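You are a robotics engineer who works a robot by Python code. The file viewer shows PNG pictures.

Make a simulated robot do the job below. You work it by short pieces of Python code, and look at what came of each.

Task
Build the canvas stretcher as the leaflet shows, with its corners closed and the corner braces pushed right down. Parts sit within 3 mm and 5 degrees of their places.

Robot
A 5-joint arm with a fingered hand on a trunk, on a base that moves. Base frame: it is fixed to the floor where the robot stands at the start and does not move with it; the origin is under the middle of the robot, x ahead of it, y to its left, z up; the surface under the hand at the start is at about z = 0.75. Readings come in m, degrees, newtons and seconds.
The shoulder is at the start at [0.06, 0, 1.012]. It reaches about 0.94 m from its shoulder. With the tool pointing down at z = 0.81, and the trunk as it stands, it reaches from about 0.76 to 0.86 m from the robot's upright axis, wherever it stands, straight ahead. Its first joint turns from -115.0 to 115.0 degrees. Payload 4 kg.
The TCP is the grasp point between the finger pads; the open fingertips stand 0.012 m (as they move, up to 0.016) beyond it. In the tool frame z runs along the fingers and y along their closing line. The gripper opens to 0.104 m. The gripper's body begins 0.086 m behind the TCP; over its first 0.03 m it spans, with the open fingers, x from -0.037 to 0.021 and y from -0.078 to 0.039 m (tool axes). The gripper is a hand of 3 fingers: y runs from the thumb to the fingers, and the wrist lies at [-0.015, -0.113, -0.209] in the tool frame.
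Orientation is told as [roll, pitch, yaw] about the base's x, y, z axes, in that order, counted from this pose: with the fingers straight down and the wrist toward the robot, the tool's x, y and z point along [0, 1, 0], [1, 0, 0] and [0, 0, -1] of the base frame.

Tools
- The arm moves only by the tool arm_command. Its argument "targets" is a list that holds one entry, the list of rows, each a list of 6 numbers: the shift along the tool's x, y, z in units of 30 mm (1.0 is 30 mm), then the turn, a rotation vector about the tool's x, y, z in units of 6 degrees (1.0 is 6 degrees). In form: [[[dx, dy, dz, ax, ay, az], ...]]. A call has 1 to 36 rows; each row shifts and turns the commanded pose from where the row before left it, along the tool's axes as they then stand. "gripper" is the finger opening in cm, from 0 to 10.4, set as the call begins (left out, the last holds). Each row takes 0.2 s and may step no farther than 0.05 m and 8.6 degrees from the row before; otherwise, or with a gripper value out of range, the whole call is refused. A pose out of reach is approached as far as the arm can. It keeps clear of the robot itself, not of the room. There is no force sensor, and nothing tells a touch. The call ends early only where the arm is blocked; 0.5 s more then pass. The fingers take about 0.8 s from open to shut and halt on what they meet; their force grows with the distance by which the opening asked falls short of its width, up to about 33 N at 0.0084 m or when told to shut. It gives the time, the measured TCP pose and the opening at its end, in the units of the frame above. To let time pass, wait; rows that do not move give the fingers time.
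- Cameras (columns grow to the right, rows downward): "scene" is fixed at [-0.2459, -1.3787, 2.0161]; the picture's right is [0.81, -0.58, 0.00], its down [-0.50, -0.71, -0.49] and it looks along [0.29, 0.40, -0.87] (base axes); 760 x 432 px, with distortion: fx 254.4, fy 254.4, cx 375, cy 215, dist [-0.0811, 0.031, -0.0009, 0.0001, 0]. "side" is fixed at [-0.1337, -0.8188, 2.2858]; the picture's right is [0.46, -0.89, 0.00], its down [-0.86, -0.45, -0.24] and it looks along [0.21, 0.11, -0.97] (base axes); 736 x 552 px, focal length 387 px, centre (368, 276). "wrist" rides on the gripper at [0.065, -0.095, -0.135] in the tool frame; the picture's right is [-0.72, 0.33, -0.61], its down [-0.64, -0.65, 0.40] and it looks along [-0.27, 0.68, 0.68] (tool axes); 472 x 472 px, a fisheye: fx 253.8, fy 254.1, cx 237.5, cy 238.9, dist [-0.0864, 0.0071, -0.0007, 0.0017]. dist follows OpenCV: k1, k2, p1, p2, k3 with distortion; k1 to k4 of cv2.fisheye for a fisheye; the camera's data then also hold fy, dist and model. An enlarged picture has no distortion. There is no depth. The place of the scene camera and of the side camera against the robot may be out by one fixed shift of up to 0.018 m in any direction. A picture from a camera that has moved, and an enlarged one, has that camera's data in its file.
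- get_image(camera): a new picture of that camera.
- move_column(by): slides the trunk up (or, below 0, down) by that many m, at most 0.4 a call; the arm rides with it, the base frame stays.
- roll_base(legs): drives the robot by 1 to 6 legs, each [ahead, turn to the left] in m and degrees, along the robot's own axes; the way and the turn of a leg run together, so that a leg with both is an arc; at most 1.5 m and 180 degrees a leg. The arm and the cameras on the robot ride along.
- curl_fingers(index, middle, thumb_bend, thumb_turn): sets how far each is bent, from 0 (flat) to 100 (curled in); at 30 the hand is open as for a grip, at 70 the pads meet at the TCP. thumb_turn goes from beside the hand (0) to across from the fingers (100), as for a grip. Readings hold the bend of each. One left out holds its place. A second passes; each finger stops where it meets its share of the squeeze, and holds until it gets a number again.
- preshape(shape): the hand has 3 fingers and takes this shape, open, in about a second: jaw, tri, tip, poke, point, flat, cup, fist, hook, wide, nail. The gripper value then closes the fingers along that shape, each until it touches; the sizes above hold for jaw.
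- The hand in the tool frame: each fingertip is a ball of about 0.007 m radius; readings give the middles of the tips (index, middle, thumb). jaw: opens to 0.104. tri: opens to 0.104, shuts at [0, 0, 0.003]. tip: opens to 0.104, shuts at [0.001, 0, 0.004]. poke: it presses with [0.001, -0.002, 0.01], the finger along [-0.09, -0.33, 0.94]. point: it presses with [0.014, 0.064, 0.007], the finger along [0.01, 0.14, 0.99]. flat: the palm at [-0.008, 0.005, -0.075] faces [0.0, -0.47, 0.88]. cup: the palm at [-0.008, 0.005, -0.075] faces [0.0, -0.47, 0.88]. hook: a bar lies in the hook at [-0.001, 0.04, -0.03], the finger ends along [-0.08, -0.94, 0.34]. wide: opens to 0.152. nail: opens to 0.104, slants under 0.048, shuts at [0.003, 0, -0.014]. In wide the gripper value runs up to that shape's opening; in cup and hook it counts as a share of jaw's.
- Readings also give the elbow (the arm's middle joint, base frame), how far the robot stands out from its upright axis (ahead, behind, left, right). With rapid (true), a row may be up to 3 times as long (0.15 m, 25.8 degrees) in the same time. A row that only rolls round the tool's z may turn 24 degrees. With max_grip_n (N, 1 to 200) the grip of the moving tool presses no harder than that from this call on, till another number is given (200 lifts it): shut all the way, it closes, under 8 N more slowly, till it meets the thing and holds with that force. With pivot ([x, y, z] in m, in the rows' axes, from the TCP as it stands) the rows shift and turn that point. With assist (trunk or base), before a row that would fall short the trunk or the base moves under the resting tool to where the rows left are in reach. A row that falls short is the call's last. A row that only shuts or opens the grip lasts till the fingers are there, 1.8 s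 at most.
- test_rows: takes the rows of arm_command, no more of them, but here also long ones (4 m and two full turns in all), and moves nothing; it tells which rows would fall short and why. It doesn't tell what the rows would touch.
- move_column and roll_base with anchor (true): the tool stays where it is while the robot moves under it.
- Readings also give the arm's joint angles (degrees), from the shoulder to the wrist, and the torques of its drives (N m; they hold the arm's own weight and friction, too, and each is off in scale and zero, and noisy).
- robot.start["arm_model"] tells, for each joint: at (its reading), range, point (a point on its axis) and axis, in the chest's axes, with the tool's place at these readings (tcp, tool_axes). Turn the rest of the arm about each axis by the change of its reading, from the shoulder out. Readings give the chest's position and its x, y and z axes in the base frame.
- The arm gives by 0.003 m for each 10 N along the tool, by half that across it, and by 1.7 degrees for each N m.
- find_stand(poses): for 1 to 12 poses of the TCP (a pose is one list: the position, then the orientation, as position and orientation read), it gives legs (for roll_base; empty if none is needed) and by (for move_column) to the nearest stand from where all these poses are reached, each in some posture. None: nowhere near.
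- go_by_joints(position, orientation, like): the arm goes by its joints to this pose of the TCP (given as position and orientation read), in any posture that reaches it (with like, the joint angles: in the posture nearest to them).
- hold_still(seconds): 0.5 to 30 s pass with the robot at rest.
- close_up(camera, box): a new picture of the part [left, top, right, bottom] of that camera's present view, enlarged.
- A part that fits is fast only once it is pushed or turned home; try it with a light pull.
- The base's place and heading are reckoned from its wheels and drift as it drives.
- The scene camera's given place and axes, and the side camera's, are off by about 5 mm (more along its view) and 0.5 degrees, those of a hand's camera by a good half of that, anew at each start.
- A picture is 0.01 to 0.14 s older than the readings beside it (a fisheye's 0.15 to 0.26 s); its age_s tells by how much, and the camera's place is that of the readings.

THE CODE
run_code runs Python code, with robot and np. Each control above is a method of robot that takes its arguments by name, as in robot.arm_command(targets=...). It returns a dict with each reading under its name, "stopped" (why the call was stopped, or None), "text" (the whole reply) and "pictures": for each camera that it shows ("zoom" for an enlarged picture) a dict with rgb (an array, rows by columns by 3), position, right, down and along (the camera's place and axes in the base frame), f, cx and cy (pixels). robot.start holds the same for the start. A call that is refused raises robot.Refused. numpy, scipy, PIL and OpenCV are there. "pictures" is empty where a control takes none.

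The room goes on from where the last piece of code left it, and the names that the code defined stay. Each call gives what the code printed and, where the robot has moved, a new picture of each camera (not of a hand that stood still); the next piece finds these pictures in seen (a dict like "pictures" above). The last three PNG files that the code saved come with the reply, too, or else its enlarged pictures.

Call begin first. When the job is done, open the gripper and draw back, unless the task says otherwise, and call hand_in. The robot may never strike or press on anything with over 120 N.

Request:
begin()

```text
The code runs in /workdir/runs/start0.
clock: 0.0
position: [0.5823, -0.341, 1.0192]
orientation: [-0.1, 0.0, -34.5]
gripper_width: 0.1039
shape: jaw
bend: [30.0, 30.0, 30.0, 97.0]
fingertips: [[0.0062, 0.0581, 0.0034], [-0.0108, 0.0592, 0.004], [0.0001, -0.0591, 0.003]]
joint angles: [34.6, 22.3, 0.0, 87.2, 0.0, 33.5, -0.2]
joint torques: [-0.92, -15.09, 0.63, -6.5, 0.23, -0.77, 0.05]
elbow: [0.1903, -0.0955, 1.3129]
trunk travel left (down, up): [-0.525, 0.465]
robot x, y, heading: [0.001, -0.0042, -0.2]
stands out: [0.644, 0.286, 0.326, 0.401]
chest position: [0.0008, 0.0003, 1.0123]
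chest axes: [[1.0, 0.0, 0.0], [0.0, 1.0, 0.0], [0.0, 0.0, 1.0]]
at 0 s; pictures: scene, wrist, side
```

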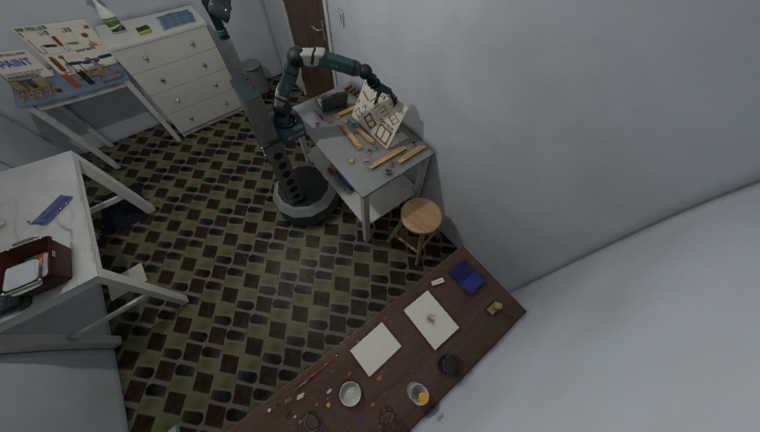

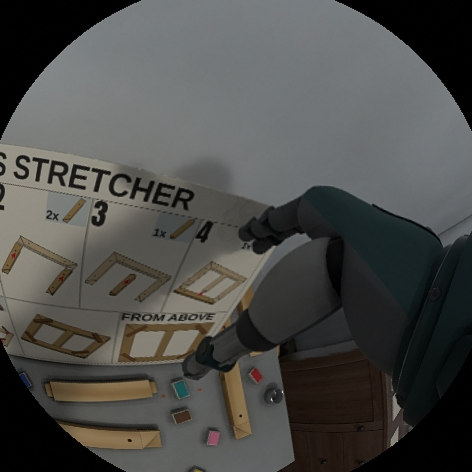

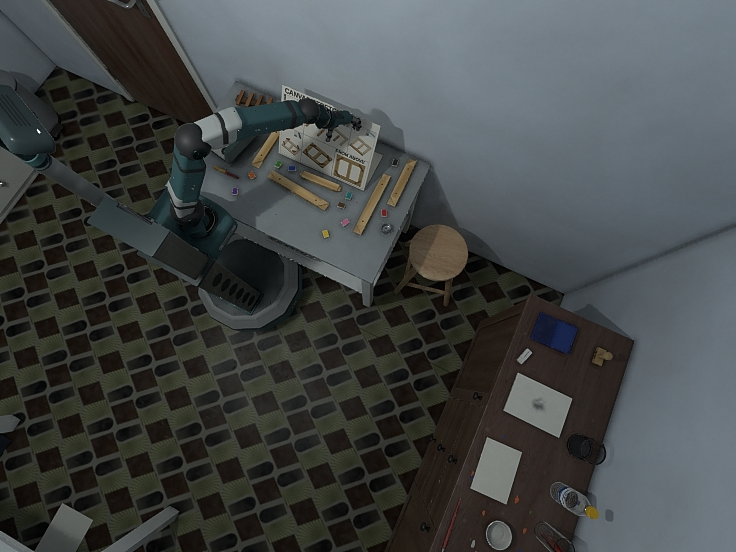

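```python
import json
print({k:(v if k not in('pictures',) else list(v.keys())) for k,v in robot.start.items()})
from PIL import Image
r=robot.close_up(camera='side',box=[200,70,440,250])
Image.fromarray(r['pictures']['zoom']['rgb']).save('a.png')
print({k:v for k,v in r['pictures']['zoom'].items() if k!='rgb'}, r['pictures']['zoom']['rgb'].shape)
r=robot.close_up(camera='side',box=[270,80,390,200])
Image.fromarray(r['pictures']['zoom']['rgb']).save('b.png')
r=robot.close_up(camera='scene',box=[290,70,450,200])
Image.fromarray(r['pictures']['zoom']['rgb']).save('c.png')
```

```text
{'stopped': None, 'text': 'clock: 0.0\nposition: [0.5823, -0.341, 1.0192]\norientation: [-0.1, 0.0, -34.5]\ngripper_width: 0.1039\nshape: jaw\nbend: [30.0, 30.0, 30.0, 97.0]\nfingertips: [[0.0062, 0.0581, 0.0034], [-0.0108, 0.0592, 0.004], [0.0001, -0.0591, 0.003]]\njoint angles: [34.6, 22.3, 0.0, 87.2, 0.0, 33.5, -0.2]\njoint torques: [-0.92, -15.09, 0.63, -6.5, 0.23, -0.77, 0.05]\nelbow: [0.1903, -0.0955, 1.3129]\ntrunk travel left (down, up): [-0.525, 0.465]\nrobot x, y, heading: [0.001, -0.0042, -0.2]\nstands out: [0.644, 0.286, 0.326, 0.401]\nchest position: [0.0008, 0.0003, 1.0123]\nchest axes: [[1.0, 0.0, 0.0], [0.0, 1.0, 0.0], [0.0, 0.0, 1.0]]', 'clock': 0.0, 'position': [0.5823, -0.341, 1.0192], 'orientation': [-0.1, 0.0, -34.5], 'gripper_width': 0.1039, 'shape': 'jaw', 'bend': [30.0, 30.0, 30.0, 97.0], 'fingertips': [[0.0062, 0.0581, 0.0034], [-0.0108, 0.0592, 0.004], [0.0001, -0.0591, 0.003]], 'joint angles': [34.6, 22.3, 0.0, 87.2, 0.0, 33.5, -0.2], 'joint torques': [-0.92, -15.09, 0.63, -6.5, 0.23, -0.77, 0.05], 'elbow': [0.1903, -0.0955, 1.3129], 'trunk travel left (down, up)': [-0.525, 0.465], 'robot x, y, heading': [0.001, -0.0042, -0.2], 'stands out': [0.644, 0.286, 0.326, 0.401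], 'chest position': [0.0008, 0.0003, 1.0123], 'chest axes': [[1.0, 0.0, 0.0], [0.0, 1.0, 0.0], [0.0, 0.0, 1.0]], 'pictures': ['scene', 'wrist', 'side'], 'arm_model': {'at': [34.61, 22.27, 0.0, 87.24, 0.0, 33.49, -0.19], 'range': [[-112.0, 112.0], [-18.0, 155.0], [0.0, 0.0], [2.0, 147.0], [0.0, 0.0], [-115.0, 115.0], [-172.0, 172.0]], 'point': [[0.06, 0.0, -0.0999], [0.06, 0.0, 0.0001], [0.0917, -0.0219, 0.0943], [0.1943, -0.0927, 0.3], [0.2926, -0.1605, 0.2973], [0.4797, -0.2897, 0.2168], [0.5143, -0.3136, 0.1609]], 'axis': [[0.0, 0.0, -1.0], [0.568, 0.823, 0.0], [0.0, 0.0, 0.0], [0.568, 0.823, 0.0], [0.0, 0.0, 0.0], [0.568, 0.823, 0.0], [0.4953, -0.3419, -0.7986]], 'slides': [False, False, False, False, False, False, False], 'tcp': [0.5815, -0.3418, 0.0075], 'tool_axes': [[0.5658, 0.8245, -0.002], [0.8245, -0.5659, 0.0], [-0.0011, -0.0017, -1.0]]}}
{'position': array([-0.1337, -0.8188,  2.2858]), 'right': array([ 0.4613, -0.8873,  0.    ]), 'down': array([-0.8623, -0.4483, -0.2355]), 'along': array([ 0.2089,  0.1086, -0.9719]), 'f': 1185.8, 'cx': 515.2, 'cy': 631.7, 'age_s': 0.054} (552, 736, 3)
at 0 s; pictures: a.png, b.png, c.png
```

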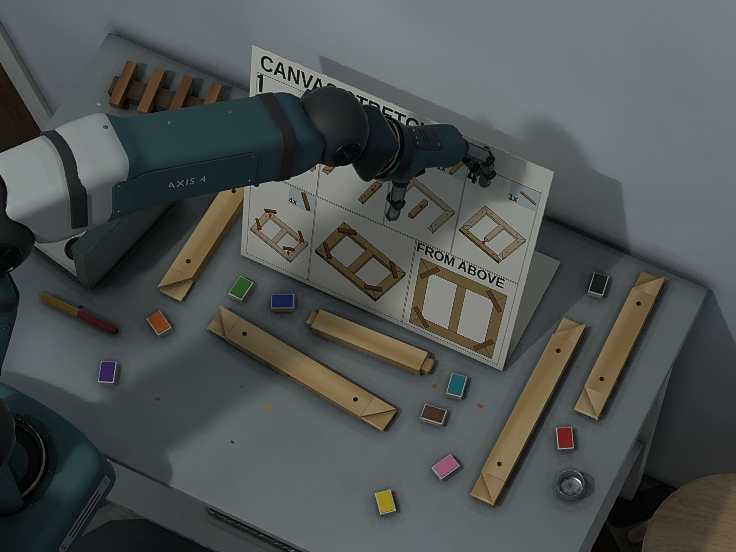

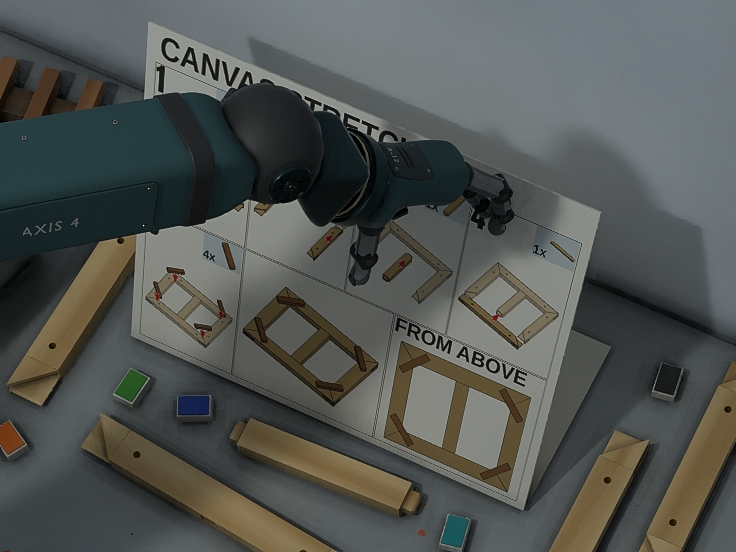

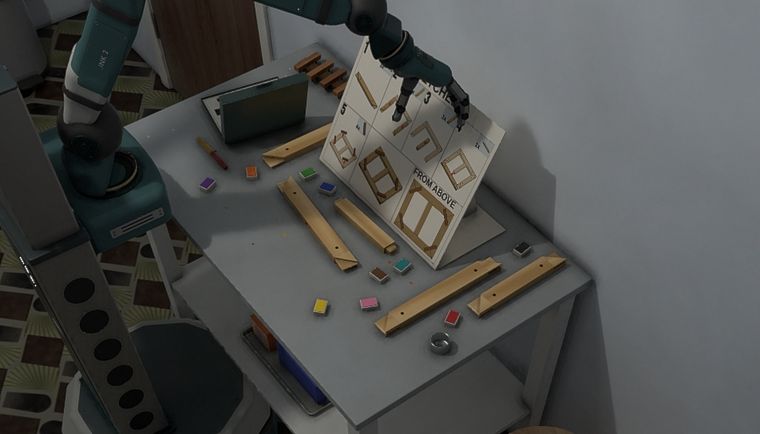

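```python
import time, os
for c,p in robot.start['pictures'].items():
    print(c,{k:v for k,v in p.items() if k!='rgb'},p['rgb'].shape)
print([m for m in dir(robot) if not m.startswith('_')])
r=robot.close_up(camera='wrist',box=[0,140,290,400])
Image.fromarray(r['pictures']['zoom']['rgb']).save('a.png')
print({k:v for k,v in r['pictures']['zoom'].items() if k!='rgb'}, r['pictures']['zoom']['rgb'].shape)
r=robot.close_up(camera='side',box=[220,80,290,130])
Image.fromarray(r['pictures']['zoom']['rgb']).save('b.png')
r=robot.close_up(camera='side',box=[270,130,380,200])
Image.fromarray(r['pictures']['zoom']['rgb']).save('c.png')
print(r['text'])
```

```text
scene {'position': array([-0.2459, -1.3787,  2.0161]), 'right': array([ 0.8142, -0.5806,  0.    ]), 'down': array([-0.5047, -0.7078, -0.4942]), 'along': array([ 0.2869,  0.4024, -0.8693]), 'f': 254.4, 'cx': 375.0, 'cy': 215.0, 'fy': 254.4, 'dist': array([-0.0811,  0.031 , -0.0009,  0.0001,  0.    ]), 'model': 'radial', 'age_s': 0.078} (432, 760, 3)
wrist {'position': array([ 0.5401, -0.2331,  1.1555]), 'right': array([-0.1378, -0.7765,  0.6149]), 'down': array([-0.9011, -0.1594, -0.4032]), 'along': array([ 0.4111, -0.6096, -0.6777]), 'f': 253.8, 'cx': 237.5, 'cy': 238.9, 'fy': 254.1, 'dist': array([-0.0864,  0.0071, -0.0007,  0.0017]), 'model': 'fisheye', 'age_s': 0.191} (472, 472, 3)
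side {'position': array([-0.1337, -0.8188,  2.2858]), 'right': array([ 0.4613, -0.8873,  0.    ]), 'down': array([-0.8623, -0.4483, -0.2355]), 'along': array([ 0.2089,  0.1086, -0.9719]), 'f': 386.7, 'cx': 368.0, 'cy': 276.0, 'age_s': 0.054} (552, 736, 3)
['Refused', 'start']
{'position': array([ 0.5401, -0.2331,  1.1555]), 'right': array([-0.1378, -0.7765,  0.6149]), 'down': array([-0.9011, -0.1594, -0.4032]), 'along': array([ 0.4111, -0.6096, -0.6777]), 'f': 160.8, 'cx': 344.6, 'cy': 127.0, 'age_s': 0.191} (472, 472, 3)
6.69 times; it has an f, cx and cy of its own
at 0 s; pictures: a.png, b.png, c.png
```

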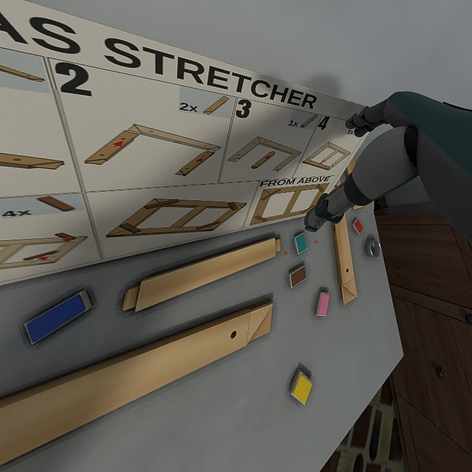

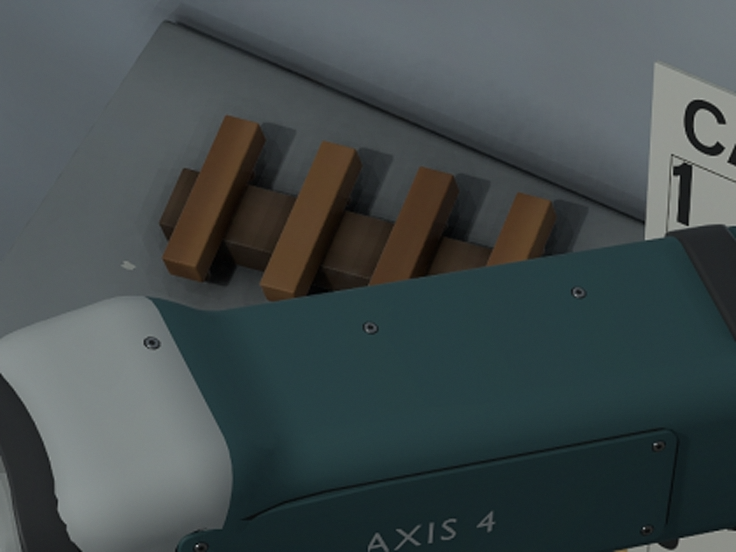

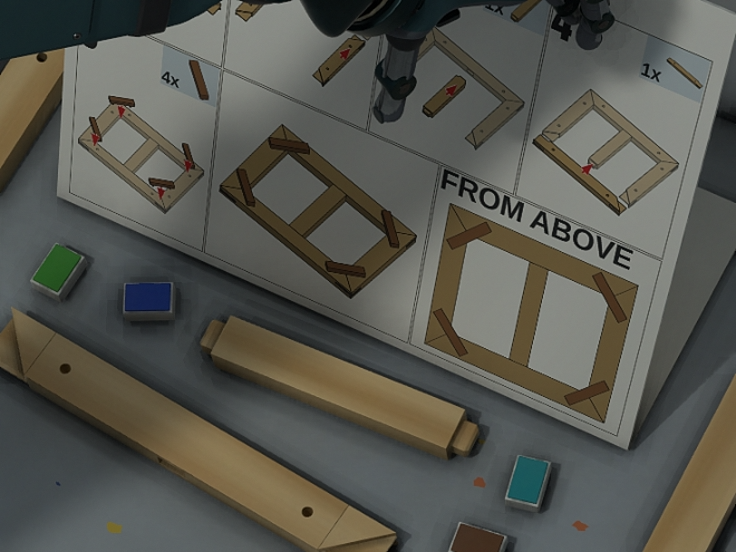

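```python
lib = r'''
import numpy as np, cv2, time
from PIL import Image, ImageDraw
from scipy.spatial.transform import Rotation as Rot
from scipy.optimize import least_squares
np.set_printoptions(precision=4,suppress=True,linewidth=160)
AM=robot.start['arm_model']
ACT=[0,1,3,5,6]
R0=np.array([[0,1,0],[1,0,0],[0,0,-1.]]).T
def rpy2R(o): return Rot.from_euler('xyz',o,degrees=True).as_matrix()@R0
def R2rpy(R): return Rot.from_matrix(R@R0.T).as_euler('xyz',degrees=True)
def orth(M):
    u,s,v=np.linalg.svd(M); return u@v
def unit(v): v=np.array(v,float); return v/np.linalg.norm(v)
def Rz(a): return Rot.from_euler('z',a,degrees=True).as_matrix()
def Rv(ax,a): return Rot.from_rotvec(unit(ax)*np.radians(a)).as_matrix()
_Rt=orth(np.array(AM['tool_axes']).T)
def fk(q5,pts=False):
    R=np.eye(3);t=np.zeros(3);P=[]
    for k,j in enumerate(ACT):
        p=np.array(AM['point'][j]); P.append(R@p+t)
        Rj=Rv(AM['axis'][j],q5[k]-AM['at'][j])
        t=t+R@(p-Rj@p); R=R@Rj
    if pts: return R@np.array(AM['tcp'])+t,R@_Rt,np.array(P)
    return R@np.array(AM['tcp'])+t,R@_Rt
QLO=np.array([AM['range'][j][0] for j in ACT]);QHI=np.array([AM['range'][j][1] for j in ACT])
def cam_axes(p): return np.array([p['right'],p['down'],p['along']])
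def project(p,X):
    X=np.atleast_2d(np.array(X,float))
    c=(X-p['position'])@cam_axes(p).T
    m=p.get('model'); fy=p.get('fy',p['f'])
    if m=='fisheye':
        r=np.hypot(c[:,0],c[:,1]); th=np.arctan2(r,c[:,2]); k=p['dist']
        td=th*(1+k[0]*th**2+k[1]*th**4+k[2]*th**6+k[3]*th**8)
        x=c[:,0]/np.maximum(r,1e-9)*td;y=c[:,1]/np.maximum(r,1e-9)*td
    else:
        z=np.maximum(c[:,2],1e-6)
        x=c[:,0]/z;y=c[:,1]/z
        if m=='radial':
            k1,k2,p1,p2,k3=p['dist'];r2=x*x+y*y;s=1+k1*r2+k2*r2**2+k3*r2**3
            x,y=x*s+2*p1*x*y+p2*(r2+2*x*x),y*s+p1*(r2+2*y*y)+2*p2*x*y
    return np.stack([p['f']*x+p['cx'],fy*y+p['cy']],1)
def ray(p,uv):
    uv=np.atleast_2d(np.array(uv,float));fy=p.get('fy',p['f']);m=p.get('model')
    K=np.array([[p['f'],0,p['cx']],[0,fy,p['cy']],[0,0,1]])
    x=(uv[:,0]-p['cx'])/p['f'];y=(uv[:,1]-p['cy'])/fy
    if m=='fisheye':
        td=np.hypot(x,y);th=td.copy();k=p['dist']
        for i in range(30): th=td/(1+k[0]*th**2+k[1]*th**4+k[2]*th**6+k[3]*th**8)
        c=np.stack([x/td*np.sin(th),y/td*np.sin(th),np.cos(th)],1)
    else:
        if m=='radial':
            u=cv2.undistortPoints(uv.reshape(-1,1,2),K,np.array(p['dist'])).reshape(-1,2);x,y=u[:,0],u[:,1]
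        c=np.stack([x,y,np.ones_like(x)],1)
    d=c@cam_axes(p);return d/np.linalg.norm(d,axis=1,keepdims=True)
def hit(p,uv,z):
    d=ray(p,uv);t=(z-p['position'][2])/d[:,2];return p['position']+d*t[:,None]
def tri(obs):
    A=np.zeros((3,3));b=np.zeros(3)
    for p,uv in obs:
        d=ray(p,uv)[0];M=np.eye(3)-np.outer(d,d);A+=M;b+=M@p['position']
    X=np.linalg.solve(A,b)
    return X,[float(np.linalg.norm(np.cross(X-p['position'],ray(p,uv)[0]))) for p,uv in obs]
def zoom(cam,box,fn=None):
    p=robot.close_up(camera=cam,box=[float(b) for b in box])['pictures']['zoom']
    if fn: Image.fromarray(p['rgb']).save(fn)
    return p
def warp(p,O,ex,ey,w,h):
    u,v=np.meshgrid(np.arange(w),np.arange(h))
    X=np.array(O)+u.reshape(-1,1)*np.array(ex)+v.reshape(-1,1)*np.array(ey)
    uv=project(p,X).astype(np.float32).reshape(h,w,2)
    return cv2.remap(p['rgb'],uv[...,0],uv[...,1],cv2.INTER_CUBIC)
def save(im,fn,gain=1.0):
    Image.fromarray(np.clip(np.asarray(im).astype(float)*gain,0,255).astype(np.uint8)).save(fn)
def ortho(p,xr,yr,z,res=0.001,fn=None,grid=0.05,gain=1.3,polys=()):
    # picture: up = +x, left = +y
    w=int((yr[1]-yr[0])/res);h=int((xr[1]-xr[0])/res)
    im=warp(p,[xr[1],yr[1],z],[0,-res,0],[-res,0,0],w,h)
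    im=Image.fromarray(np.clip(im.astype(float)*gain,0,255).astype(np.uint8));d=ImageDraw.Draw(im,'RGBA')
    if grid:
        for x in np.arange(np.ceil(xr[0]/grid)*grid,xr[1],grid):
            v=(xr[1]-x)/res;d.line([0,v,w,v],fill=(0,255,255,50));d.text((2,v),'%.2f'%x,fill=(255,255,0))
        for y in np.arange(np.ceil(yr[0]/grid)*grid,yr[1],grid):
            u=(yr[1]-y)/res;d.line([u,0,u,h],fill=(0,255,255,50));d.text((u,2),'%.2f'%y,fill=(255,255,0))
    for P in polys:
        P=np.array(P);d.line([((yr[1]-a[1])/res,(xr[1]-a[0])/res) for a in P],fill=(255,0,0,200))
    if fn: im.save(fn)
    return im
'''
open('lib.py','w').write(lib)
exec(lib)
S=robot.start
q=np.array(S['joint angles'])[ACT]
print(fk(q,True), rpy2R(S['orientation']))
p,R,P=fk(q,True)
print('roll axis in tool',R.T@np.array(AM['axis'][6]),'wrist in tool',R.T@(P[3]-p),R.T@(P[4]-p))
print(np.linalg.norm(P[2]-P[1]),np.linalg.norm(P[3]-P[2]))
ps=zoom('side',[200,70,440,250]);pc=zoom('scene',[290,70,450,200])
for a,b in [((503,370),(436,268)),((554,173),(505,131)),((240,255),(319,159)),((108,34),(318,42)),((711,289),(595,281)),((355,399),(338,253)),((244,334),(295,193)),((559,350),(487,268)),((499,463),(391,319))]:
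    print(tri([(ps,a),(pc,b)]))
```

```text
(array([ 0.5817, -0.3418,  0.0075]), array([[ 0.5656,  0.8247, -0.0012],
       [ 0.8247, -0.5656, -0.0018],
       [-0.0021,  0.    , -1.    ]]), array([[ 0.06  ,  0.    , -0.0999],
       [ 0.06  ,  0.    ,  0.0001],
       [ 0.1944, -0.0928,  0.2999],
       [ 0.4799, -0.2897,  0.2168],
       [ 0.5145, -0.3136,  0.1609]])) [[ 0.5664  0.8241 -0.001 ]
 [ 0.8241 -0.5664 -0.0014]
 [-0.0017 -0.     -1.    ]]
roll axis in tool [-0.0001  0.6018  0.7986] wrist in tool [-0.0151 -0.1134 -0.2093] [-0.0151 -0.0714 -0.1534]
0.34142318316130793 0.3566292192179435
(array([ 0.4955, -0.4729,  0.8174]), [0.0004197243041219534, 0.00041972430412207416])
(array([ 0.6398, -0.4671,  1.0621]), [0.0009974666592265668, 0.0009974666592264196])
(array([ 0.4813, -0.0702,  0.8163]), [0.0005384445937951472, 0.0005384445937949529])
(array([0.7025, 0.2807, 0.8182]), [0.001617241048503883, 0.001617241048503899])
(array([ 0.7462, -0.6673,  0.7952]), [0.0011578337224496251, 0.0011578337224495813])
(array([ 0.3723, -0.3096,  0.7973]), [0.0018094191246839808, 0.0018094191246842322])
(array([ 0.3772, -0.1409,  0.8268]), [0.0003762380087117691, 0.00037623800871187685])
(array([ 0.5671, -0.5292,  0.8165]), [0.009484241974681453, 0.009484241974681435])
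(array([ 0.3629, -0.5267,  0.8147]), [0.013114396450120509, 0.013114396450120467])
at 0 s; pictures: 008_zoom.png, 009_zoom.png
```

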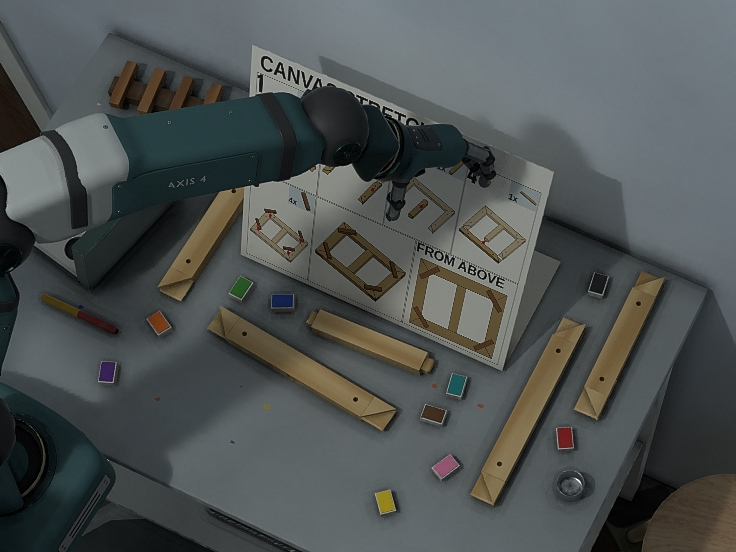

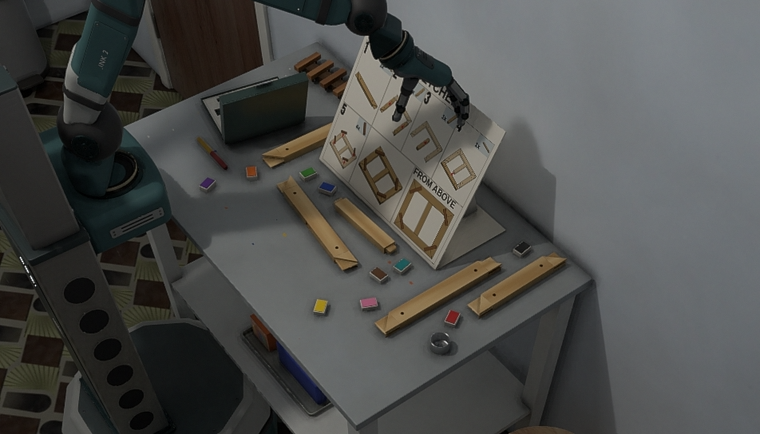

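```python
lib2=r'''
ST={}
def upd(r):
    if 'position' in r:
        ST.clear();ST.update({k:v for k,v in r.items() if k not in('pictures',)})
    if r.get('stopped'): print('STOPPED:',r['stopped'])
    return r
def pose(): return np.array(ST['position']),rpy2R(ST['orientation'])
def q5(): return np.array(ST['joint angles'])[ACT]
def chest(): return np.array(ST['chest position']),orth(np.array(ST['chest axes']).T)
def show():
    print('t',ST['clock'],'pos',ST['position'],'ori',ST['orientation'],'grip',ST['gripper_width'],'q',q5(),'base',ST['robot x, y, heading'],'chest',ST['chest position'])
def q7(q): return [float(q[0]),float(q[1]),0.,float(q[2]),0.,float(q[3]),float(q[4])]
def wfk(q):
    c,C=chest();p,R=fk(q);return c+C@p,C@R
def goq(q):
    p,R=wfk(q)
    return upd(robot.go_by_joints(position=p.tolist(),orientation=R2rpy(R).tolist(),like=q7(q)))
'''
open('lib2.py','w').write(lib2);exec(lib2)
r=upd(robot.move_column(by=0.15));print(r['text'])
```

```text
clock: 2.4
position: [0.5804, -0.3424, 1.1689]
orientation: [-0.1, 0.0, -34.5]
gripper_width: 0.1039
shape: jaw
bend: [30.0, 30.0, 30.0, 97.0]
fingertips: [[0.0062, 0.0581, 0.0034], [-0.0108, 0.0592, 0.004], [0.0001, -0.0591, 0.003]]
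joint angles: [34.6, 22.3, 0.0, 87.1, 0.0, 33.7, -0.2]
joint torques: [-0.61, -15.21, 0.58, -6.56, 0.23, -0.68, 0.18]
elbow: [0.1936, -0.0932, 1.4578]
trunk travel left (down, up): [-0.675, 0.315]
robot x, y, heading: [0.001, -0.0042, -0.2]
stands out: [0.644, 0.286, 0.326, 0.401]
chest position: [-0.001, -0.0004, 1.1595]
chest axes: [[1.0, 0.0, 0.0], [0.0, 1.0, 0.0], [0.0, 0.0, 1.0]]
at 2 s; pictures: scene, wrist, side
```

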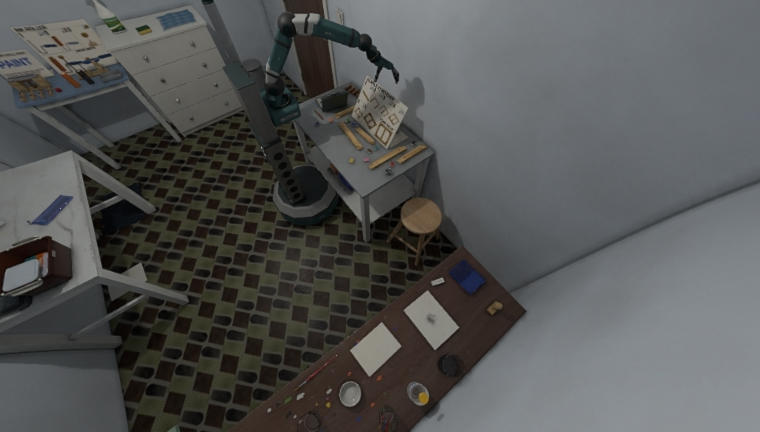

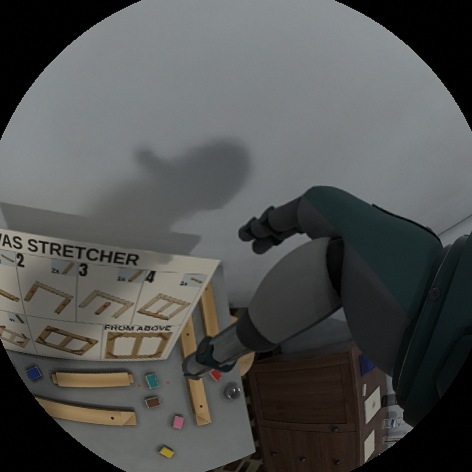

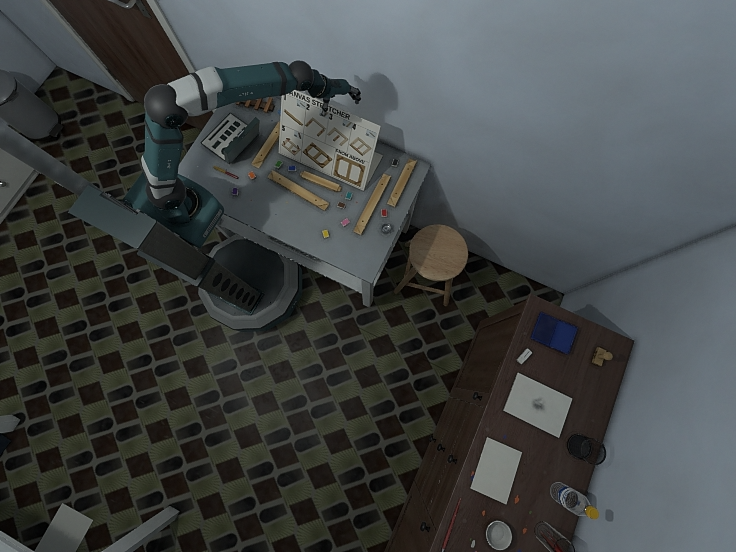

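```python
p=zoom('side',[272,88,392,198]);save(p['rgb'],'a.png',1.4)
p=zoom('side',[275,100,335,160]);save(p['rgb'],'b.png',1.4)
p=zoom('side',[320,115,385,170]);save(p['rgb'],'c.png',1.4)
```

```text
at 2 s; pictures: a.png, b.png, c.png
```

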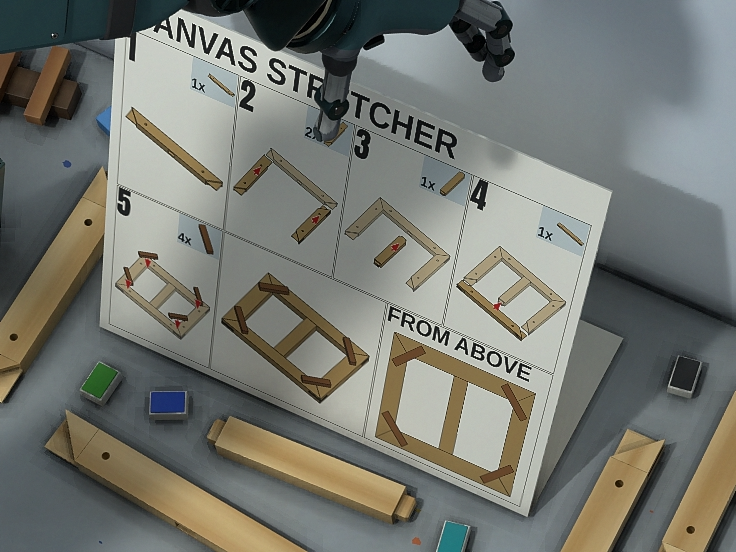

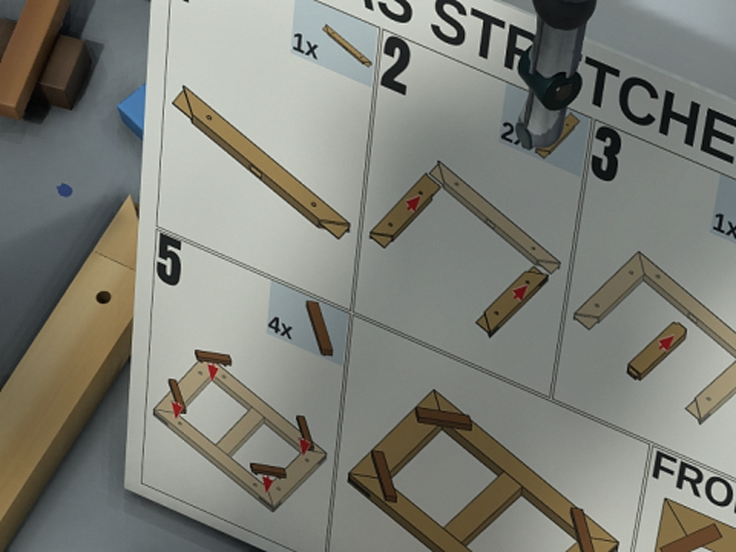

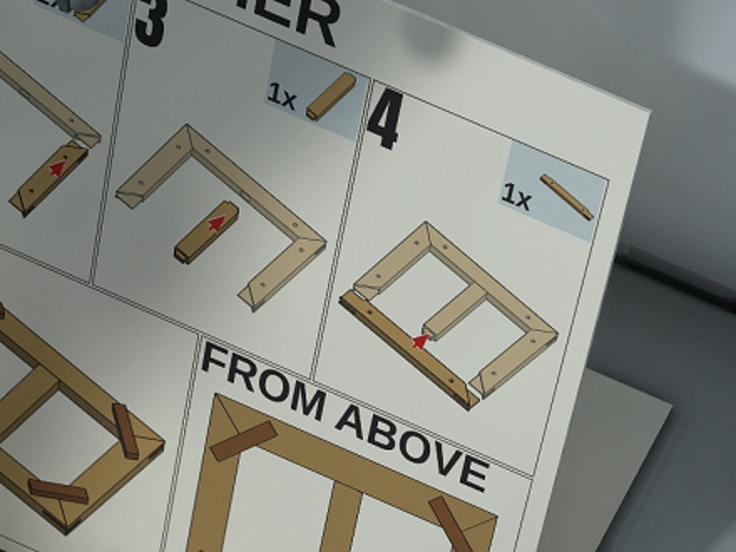

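```python
p=zoom('side',[262,158,346,221]);save(p['rgb'],'a.png',1.4)
p=zoom('side',[335,150,451,237]);save(p['rgb'],'b.png',1.4)
p=zoom('side',[185,90,305,200]);save(p['rgb'],'c.png',1.4)
```

```text
at 2 s; pictures: a.png, b.png, c.png
```

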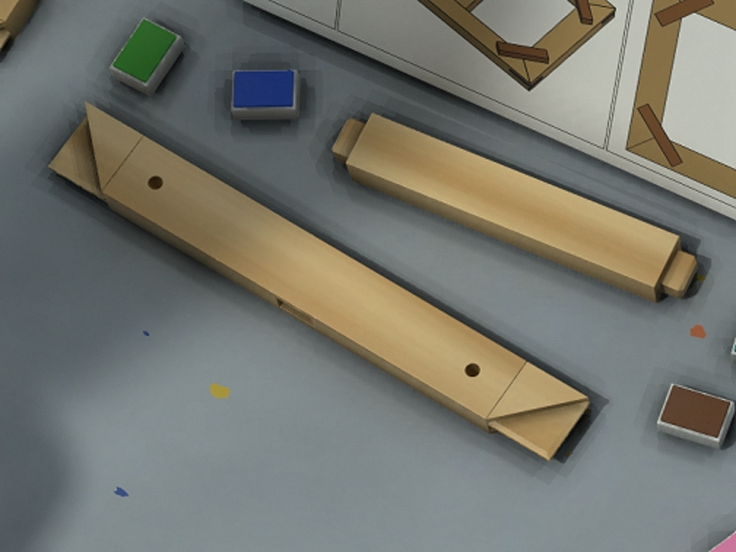

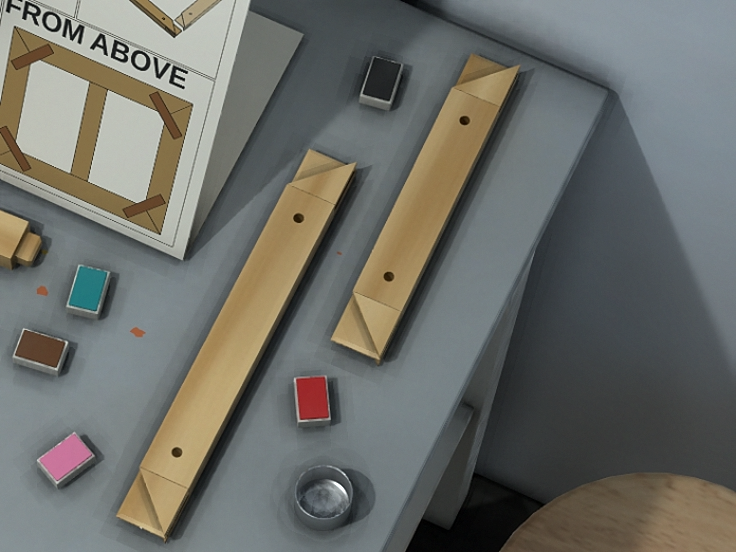

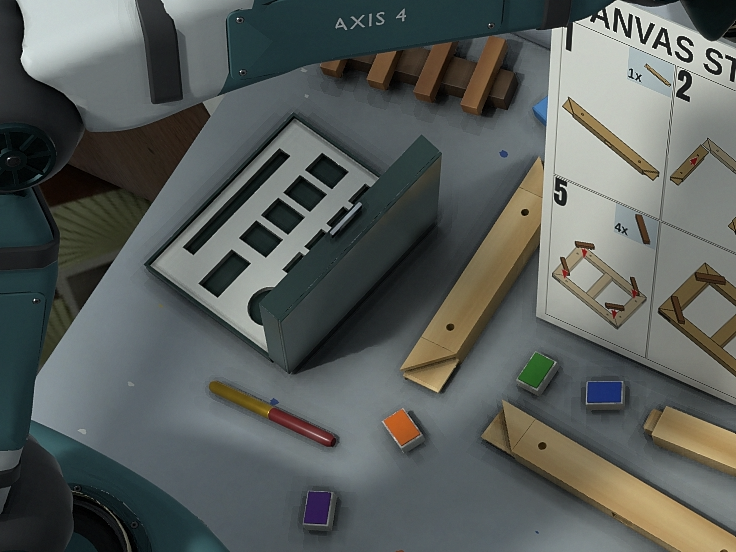

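```python
p=zoom('side',[170,60,450,300])
ortho(p,[0.1,0.85],[-0.75,0.4],0.75,res=0.001,fn='a.png')
ortho(seen['side'],[-1.2,1.0],[-1.8,1.3],0.0,res=0.003,fn='b.png',grid=0.2)
ortho(seen['scene'],[-1.5,1.0],[-1.8,2.0],0.0,res=0.004,fn='c.png',grid=0.2)
```

```text
at 2 s; pictures: a.png, b.png, c.png
```

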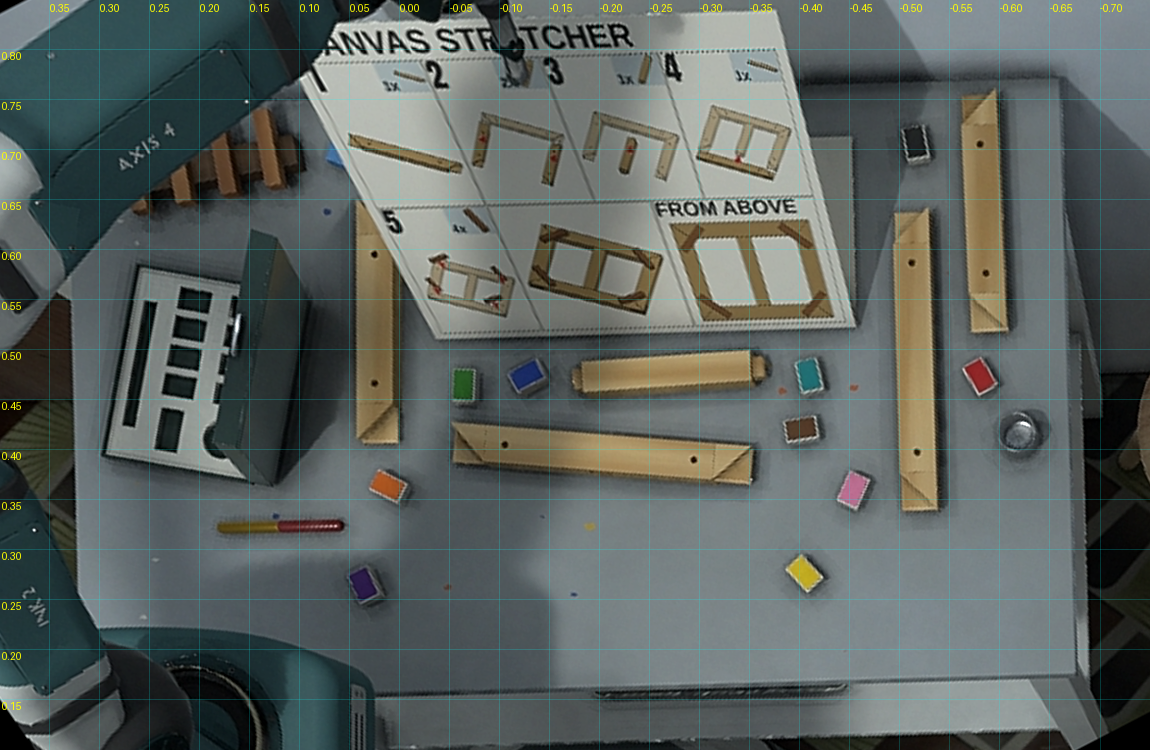

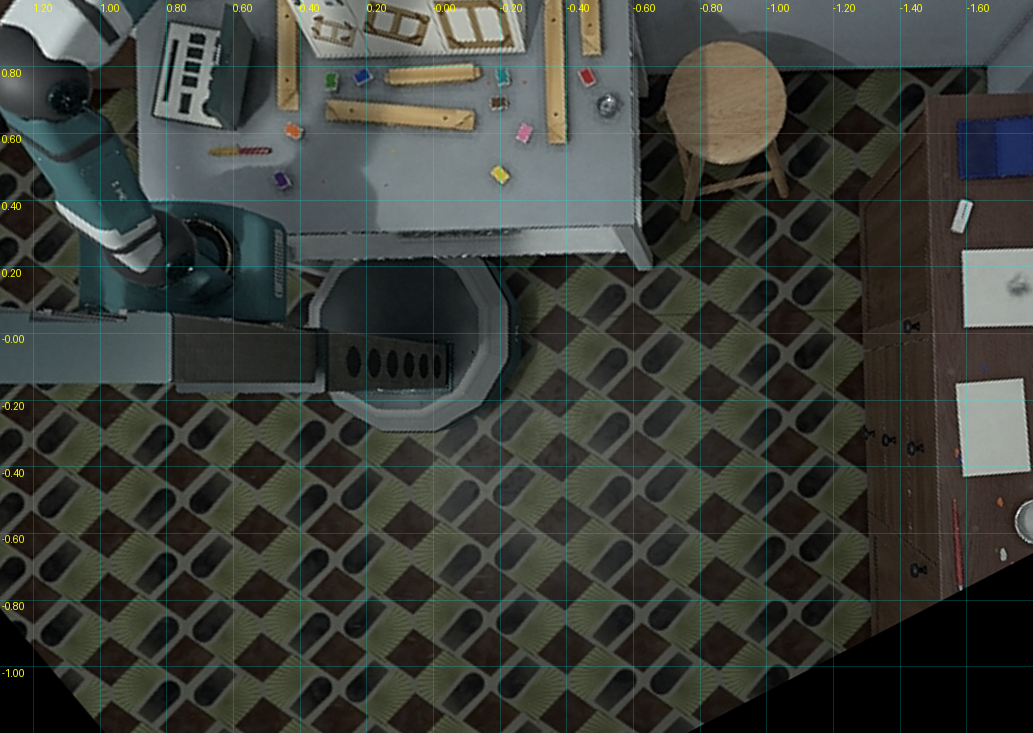

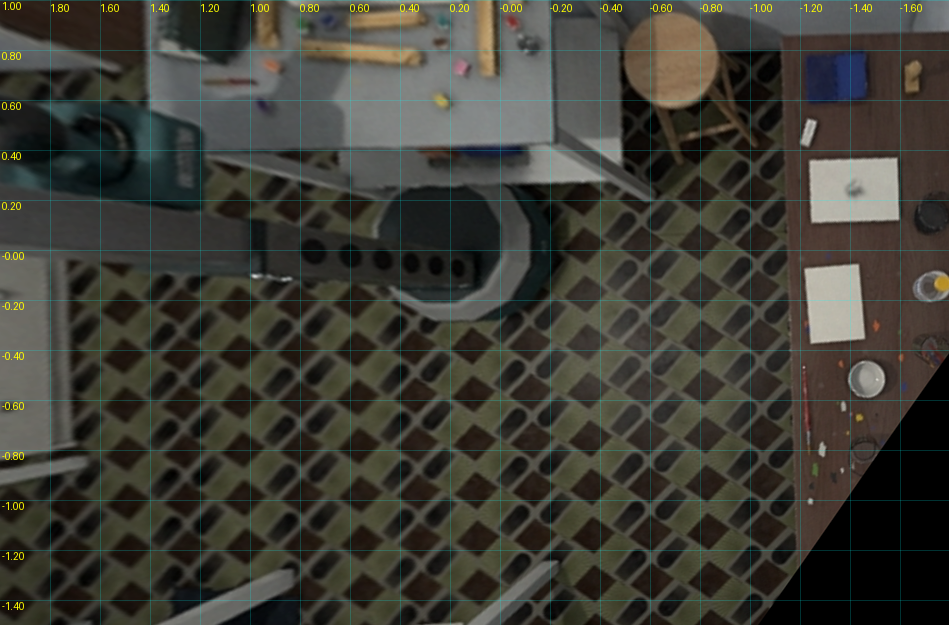

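```python
lib3=r'''
def ik(pos,s,roll,q0=None,ch=None,off=(0,0,0)):
    c,C=ch if ch is not None else chest()
    pl=C.T@(np.array(pos,float)-c)
    if q0 is None: q0=[-np.degrees(np.arctan2(pl[1],pl[0]-0.06)),40,90]
    def f(x):
        p,R=fk([x[0],x[1],x[2],s-x[1]-x[2],roll]);return p+R@np.array(off)-pl
    o=least_squares(f,q0[:3],x_scale=10,xtol=1e-12,ftol=1e-12);x=o.x
    q=np.array([x[0],x[1],x[2],s-x[1]-x[2],roll])
    ok=np.linalg.norm(o.fun)<1e-4 and (q>=QLO).all() and (q<=QHI).all()
    return q,ok
def torows(p0,R0_,poses):
    rows=[];p,R=p0,R0_
    for pn,Rn in poses:
        rows.append(np.r_[R.T@(pn-p)/0.03,np.degrees(Rot.from_matrix(R.T@Rn).as_rotvec())/6].tolist());p,R=pn,Rn
    return rows
def sendrows(rows,**kw):
    r=None
    for i in range(0,len(rows),36):
        r=upd(robot.arm_command(targets=[rows[i:i+36]],**kw))
        if r.get('stopped'): print(r['text']);break
    return r
def pathq(qa,qb,step=0.03,ang=6):
    n=2
    while True:
        P=[wfk(qa+(qb-qa)*t) for t in np.linspace(0,1,n)]
        if all(np.linalg.norm(a[0]-b[0])<step and np.degrees(Rot.from_matrix(a[1].T@b[1]).magnitude())<ang for a,b in zip(P,P[1:])): return P
        n+=1
'''
open('lib3.py','w').write(lib3);exec(lib3)
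q,ok=ik([0.36,-0.2,1.05],180,0);print(q,ok)
P=pathq(q5(),q)
print(np.array([p for p,R in P]))
rows=torows(P[0][0],P[0][1],P[1:])
print(robot.test_rows(targets=[rows])['text'])
```

```text
[ 35.9322  10.9519 119.2383  49.8098   0.    ] True
[[ 0.5805 -0.3421  1.1674]
 [ 0.5609 -0.3302  1.1512]
 [ 0.5406 -0.3178  1.1359]
 [ 0.5196 -0.3047  1.1216]
 [ 0.4981 -0.2911  1.1082]
 [ 0.476  -0.277   1.0958]
 [ 0.4535 -0.2624  1.0845]
 [ 0.4306 -0.2474  1.0742]
 [ 0.4073 -0.2319  1.0651]
 [ 0.3838 -0.2161  1.057 ]
 [ 0.36   -0.2     1.05  ]]
every row is in reach
fingertips at the last pose, as now bent (base frame): [[0.401, -0.221, 1.014], [0.391, -0.235, 1.013], [0.322, -0.171, 1.085]]
at 2 s; pictures: scene, wrist, side
```

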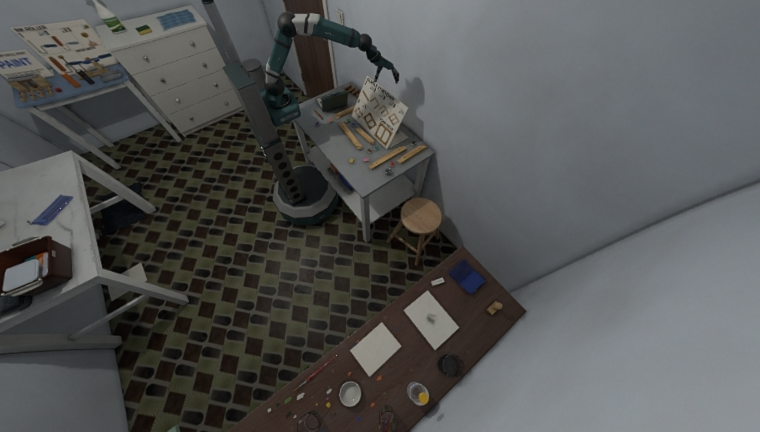

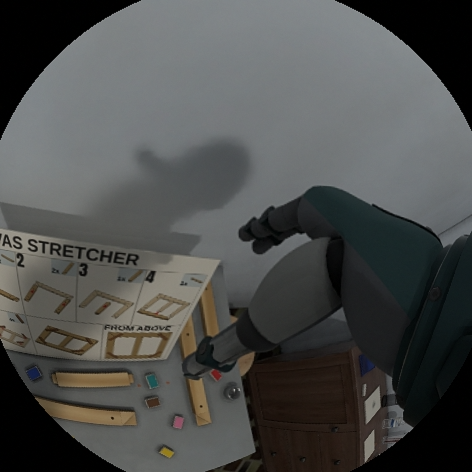

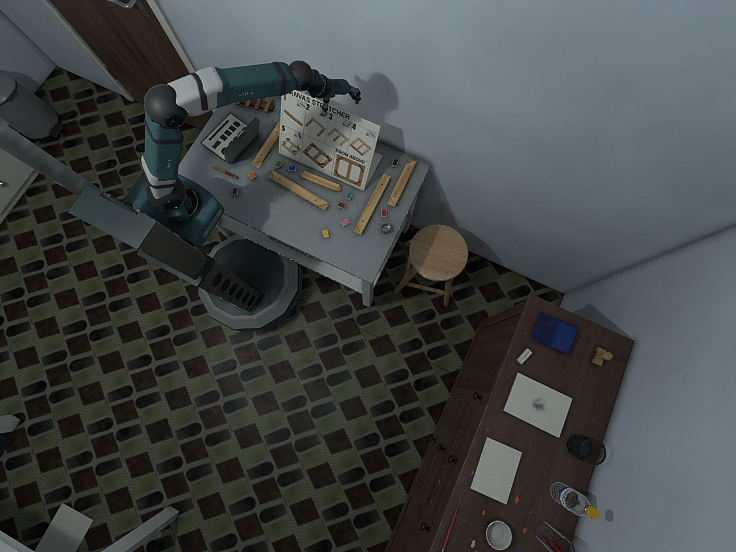

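```python
r=sendrows(rows);print(r['text']);print(r['pictures'].keys())
print(wfk(q5())[0],R2rpy(wfk(q5())[1]))
```

```text
clock: 4.9
position: [0.3613, -0.1992, 1.0521]
orientation: [0.0, 36.8, -35.9]
gripper_width: 0.1039
shape: jaw
bend: [30.0, 30.0, 30.0, 97.0]
fingertips: [[0.0062, 0.0581, 0.0034], [-0.0108, 0.0592, 0.004], [0.0001, -0.0591, 0.003]]
joint angles: [35.9, 10.7, 0.0, 119.5, 0.0, 49.7, 0.0]
joint torques: [-0.33, -9.96, 0.61, -5.12, 0.21, 0.02, -0.03]
elbow: [0.1415, -0.0575, 1.484]
joints allow a turn about the tool's z of: [0.0, 0.0]
trunk travel left (down, up): [-0.675, 0.315]
robot x, y, heading: [0.001, -0.0042, -0.2]
stands out: [0.438, 0.286, 0.326, 0.326]
chest position: [-0.0011, -0.0002, 1.1596]
chest axes: [[1.0, 0.0, 0.0001], [0.0, 1.0, -0.0002], [-0.0001, 0.0002, 1.0]]
dict_keys([])
[ 0.3592 -0.199   1.0505] [ -0.0095  36.8869 -35.9082]
at 5 s; pictures: scene, wrist, side
```

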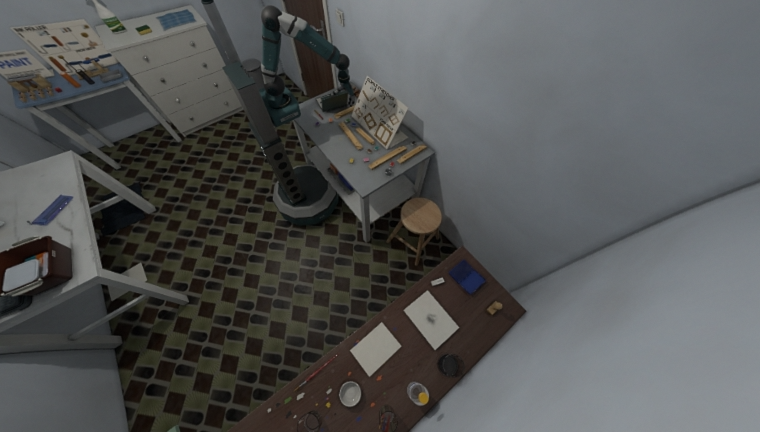

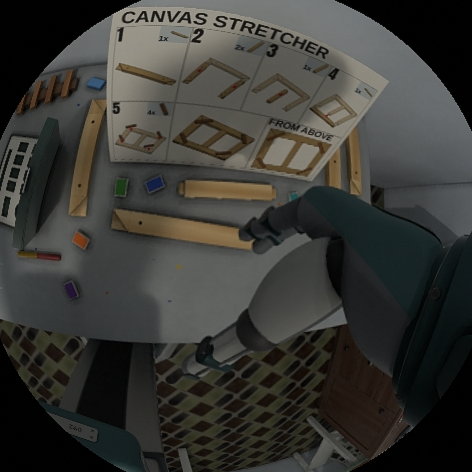

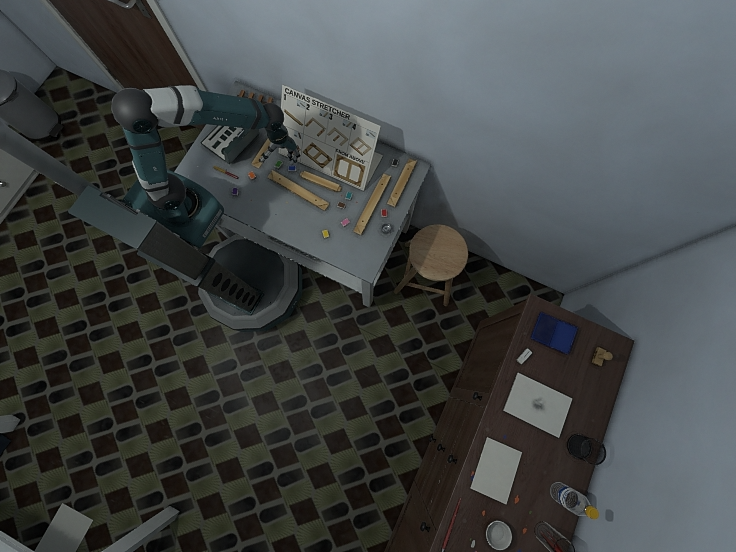

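```python
lib4=r'''
def wcam(): return robot.get_image(camera='wrist')['pictures']['wrist']
def look(pw,X,half=None,px=None,cam='wrist'):
    uv=project(pw,X)[0]
    if px is None:
        d=np.linalg.norm(np.array(X)-pw['position']);px=2*half/d*pw['f']
    H,W=pw['rgb'].shape[:2]
    px=min(px,H-2);h=px/2
    u=np.clip(uv[0],h,W-h-1);v=np.clip(uv[1],h,H-h-1)
    return zoom(cam,[u-h,v-h,u+h,v+h])
def tile(ims,fn,cols=2,gain=1.4):
    ims=[np.asarray(i['rgb'] if isinstance(i,dict) else i) for i in ims]
    h=max(i.shape[0] for i in ims);w=max(i.shape[1] for i in ims);rows=(len(ims)+cols-1)//cols
    o=np.zeros((rows*h,cols*w,3),np.uint8)
    for k,i in enumerate(ims): o[k//cols*h:k//cols*h+i.shape[0],k%cols*w:k%cols*w+i.shape[1]]=i
    save(o,fn,gain)
'''
open('lib4.py','w').write(lib4);exec(lib4)
pw=wcam()
a=[zoom('wrist',b) for b in ([100,190,160,250],[55,170,115,230],[160,160,220,220],[0,55,100,155])]
tile(a,'a.png',gain=1.8)
a=[zoom('wrist',b) for b in ([110,25,190,105],[175,30,255,110],[243,45,323,125],[295,65,375,145],[100,95,180,175],[245,110,330,195])]
tile(a,'b.png',cols=3,gain=2)
```

```text
at 5 s; pictures: a.png, b.png
```

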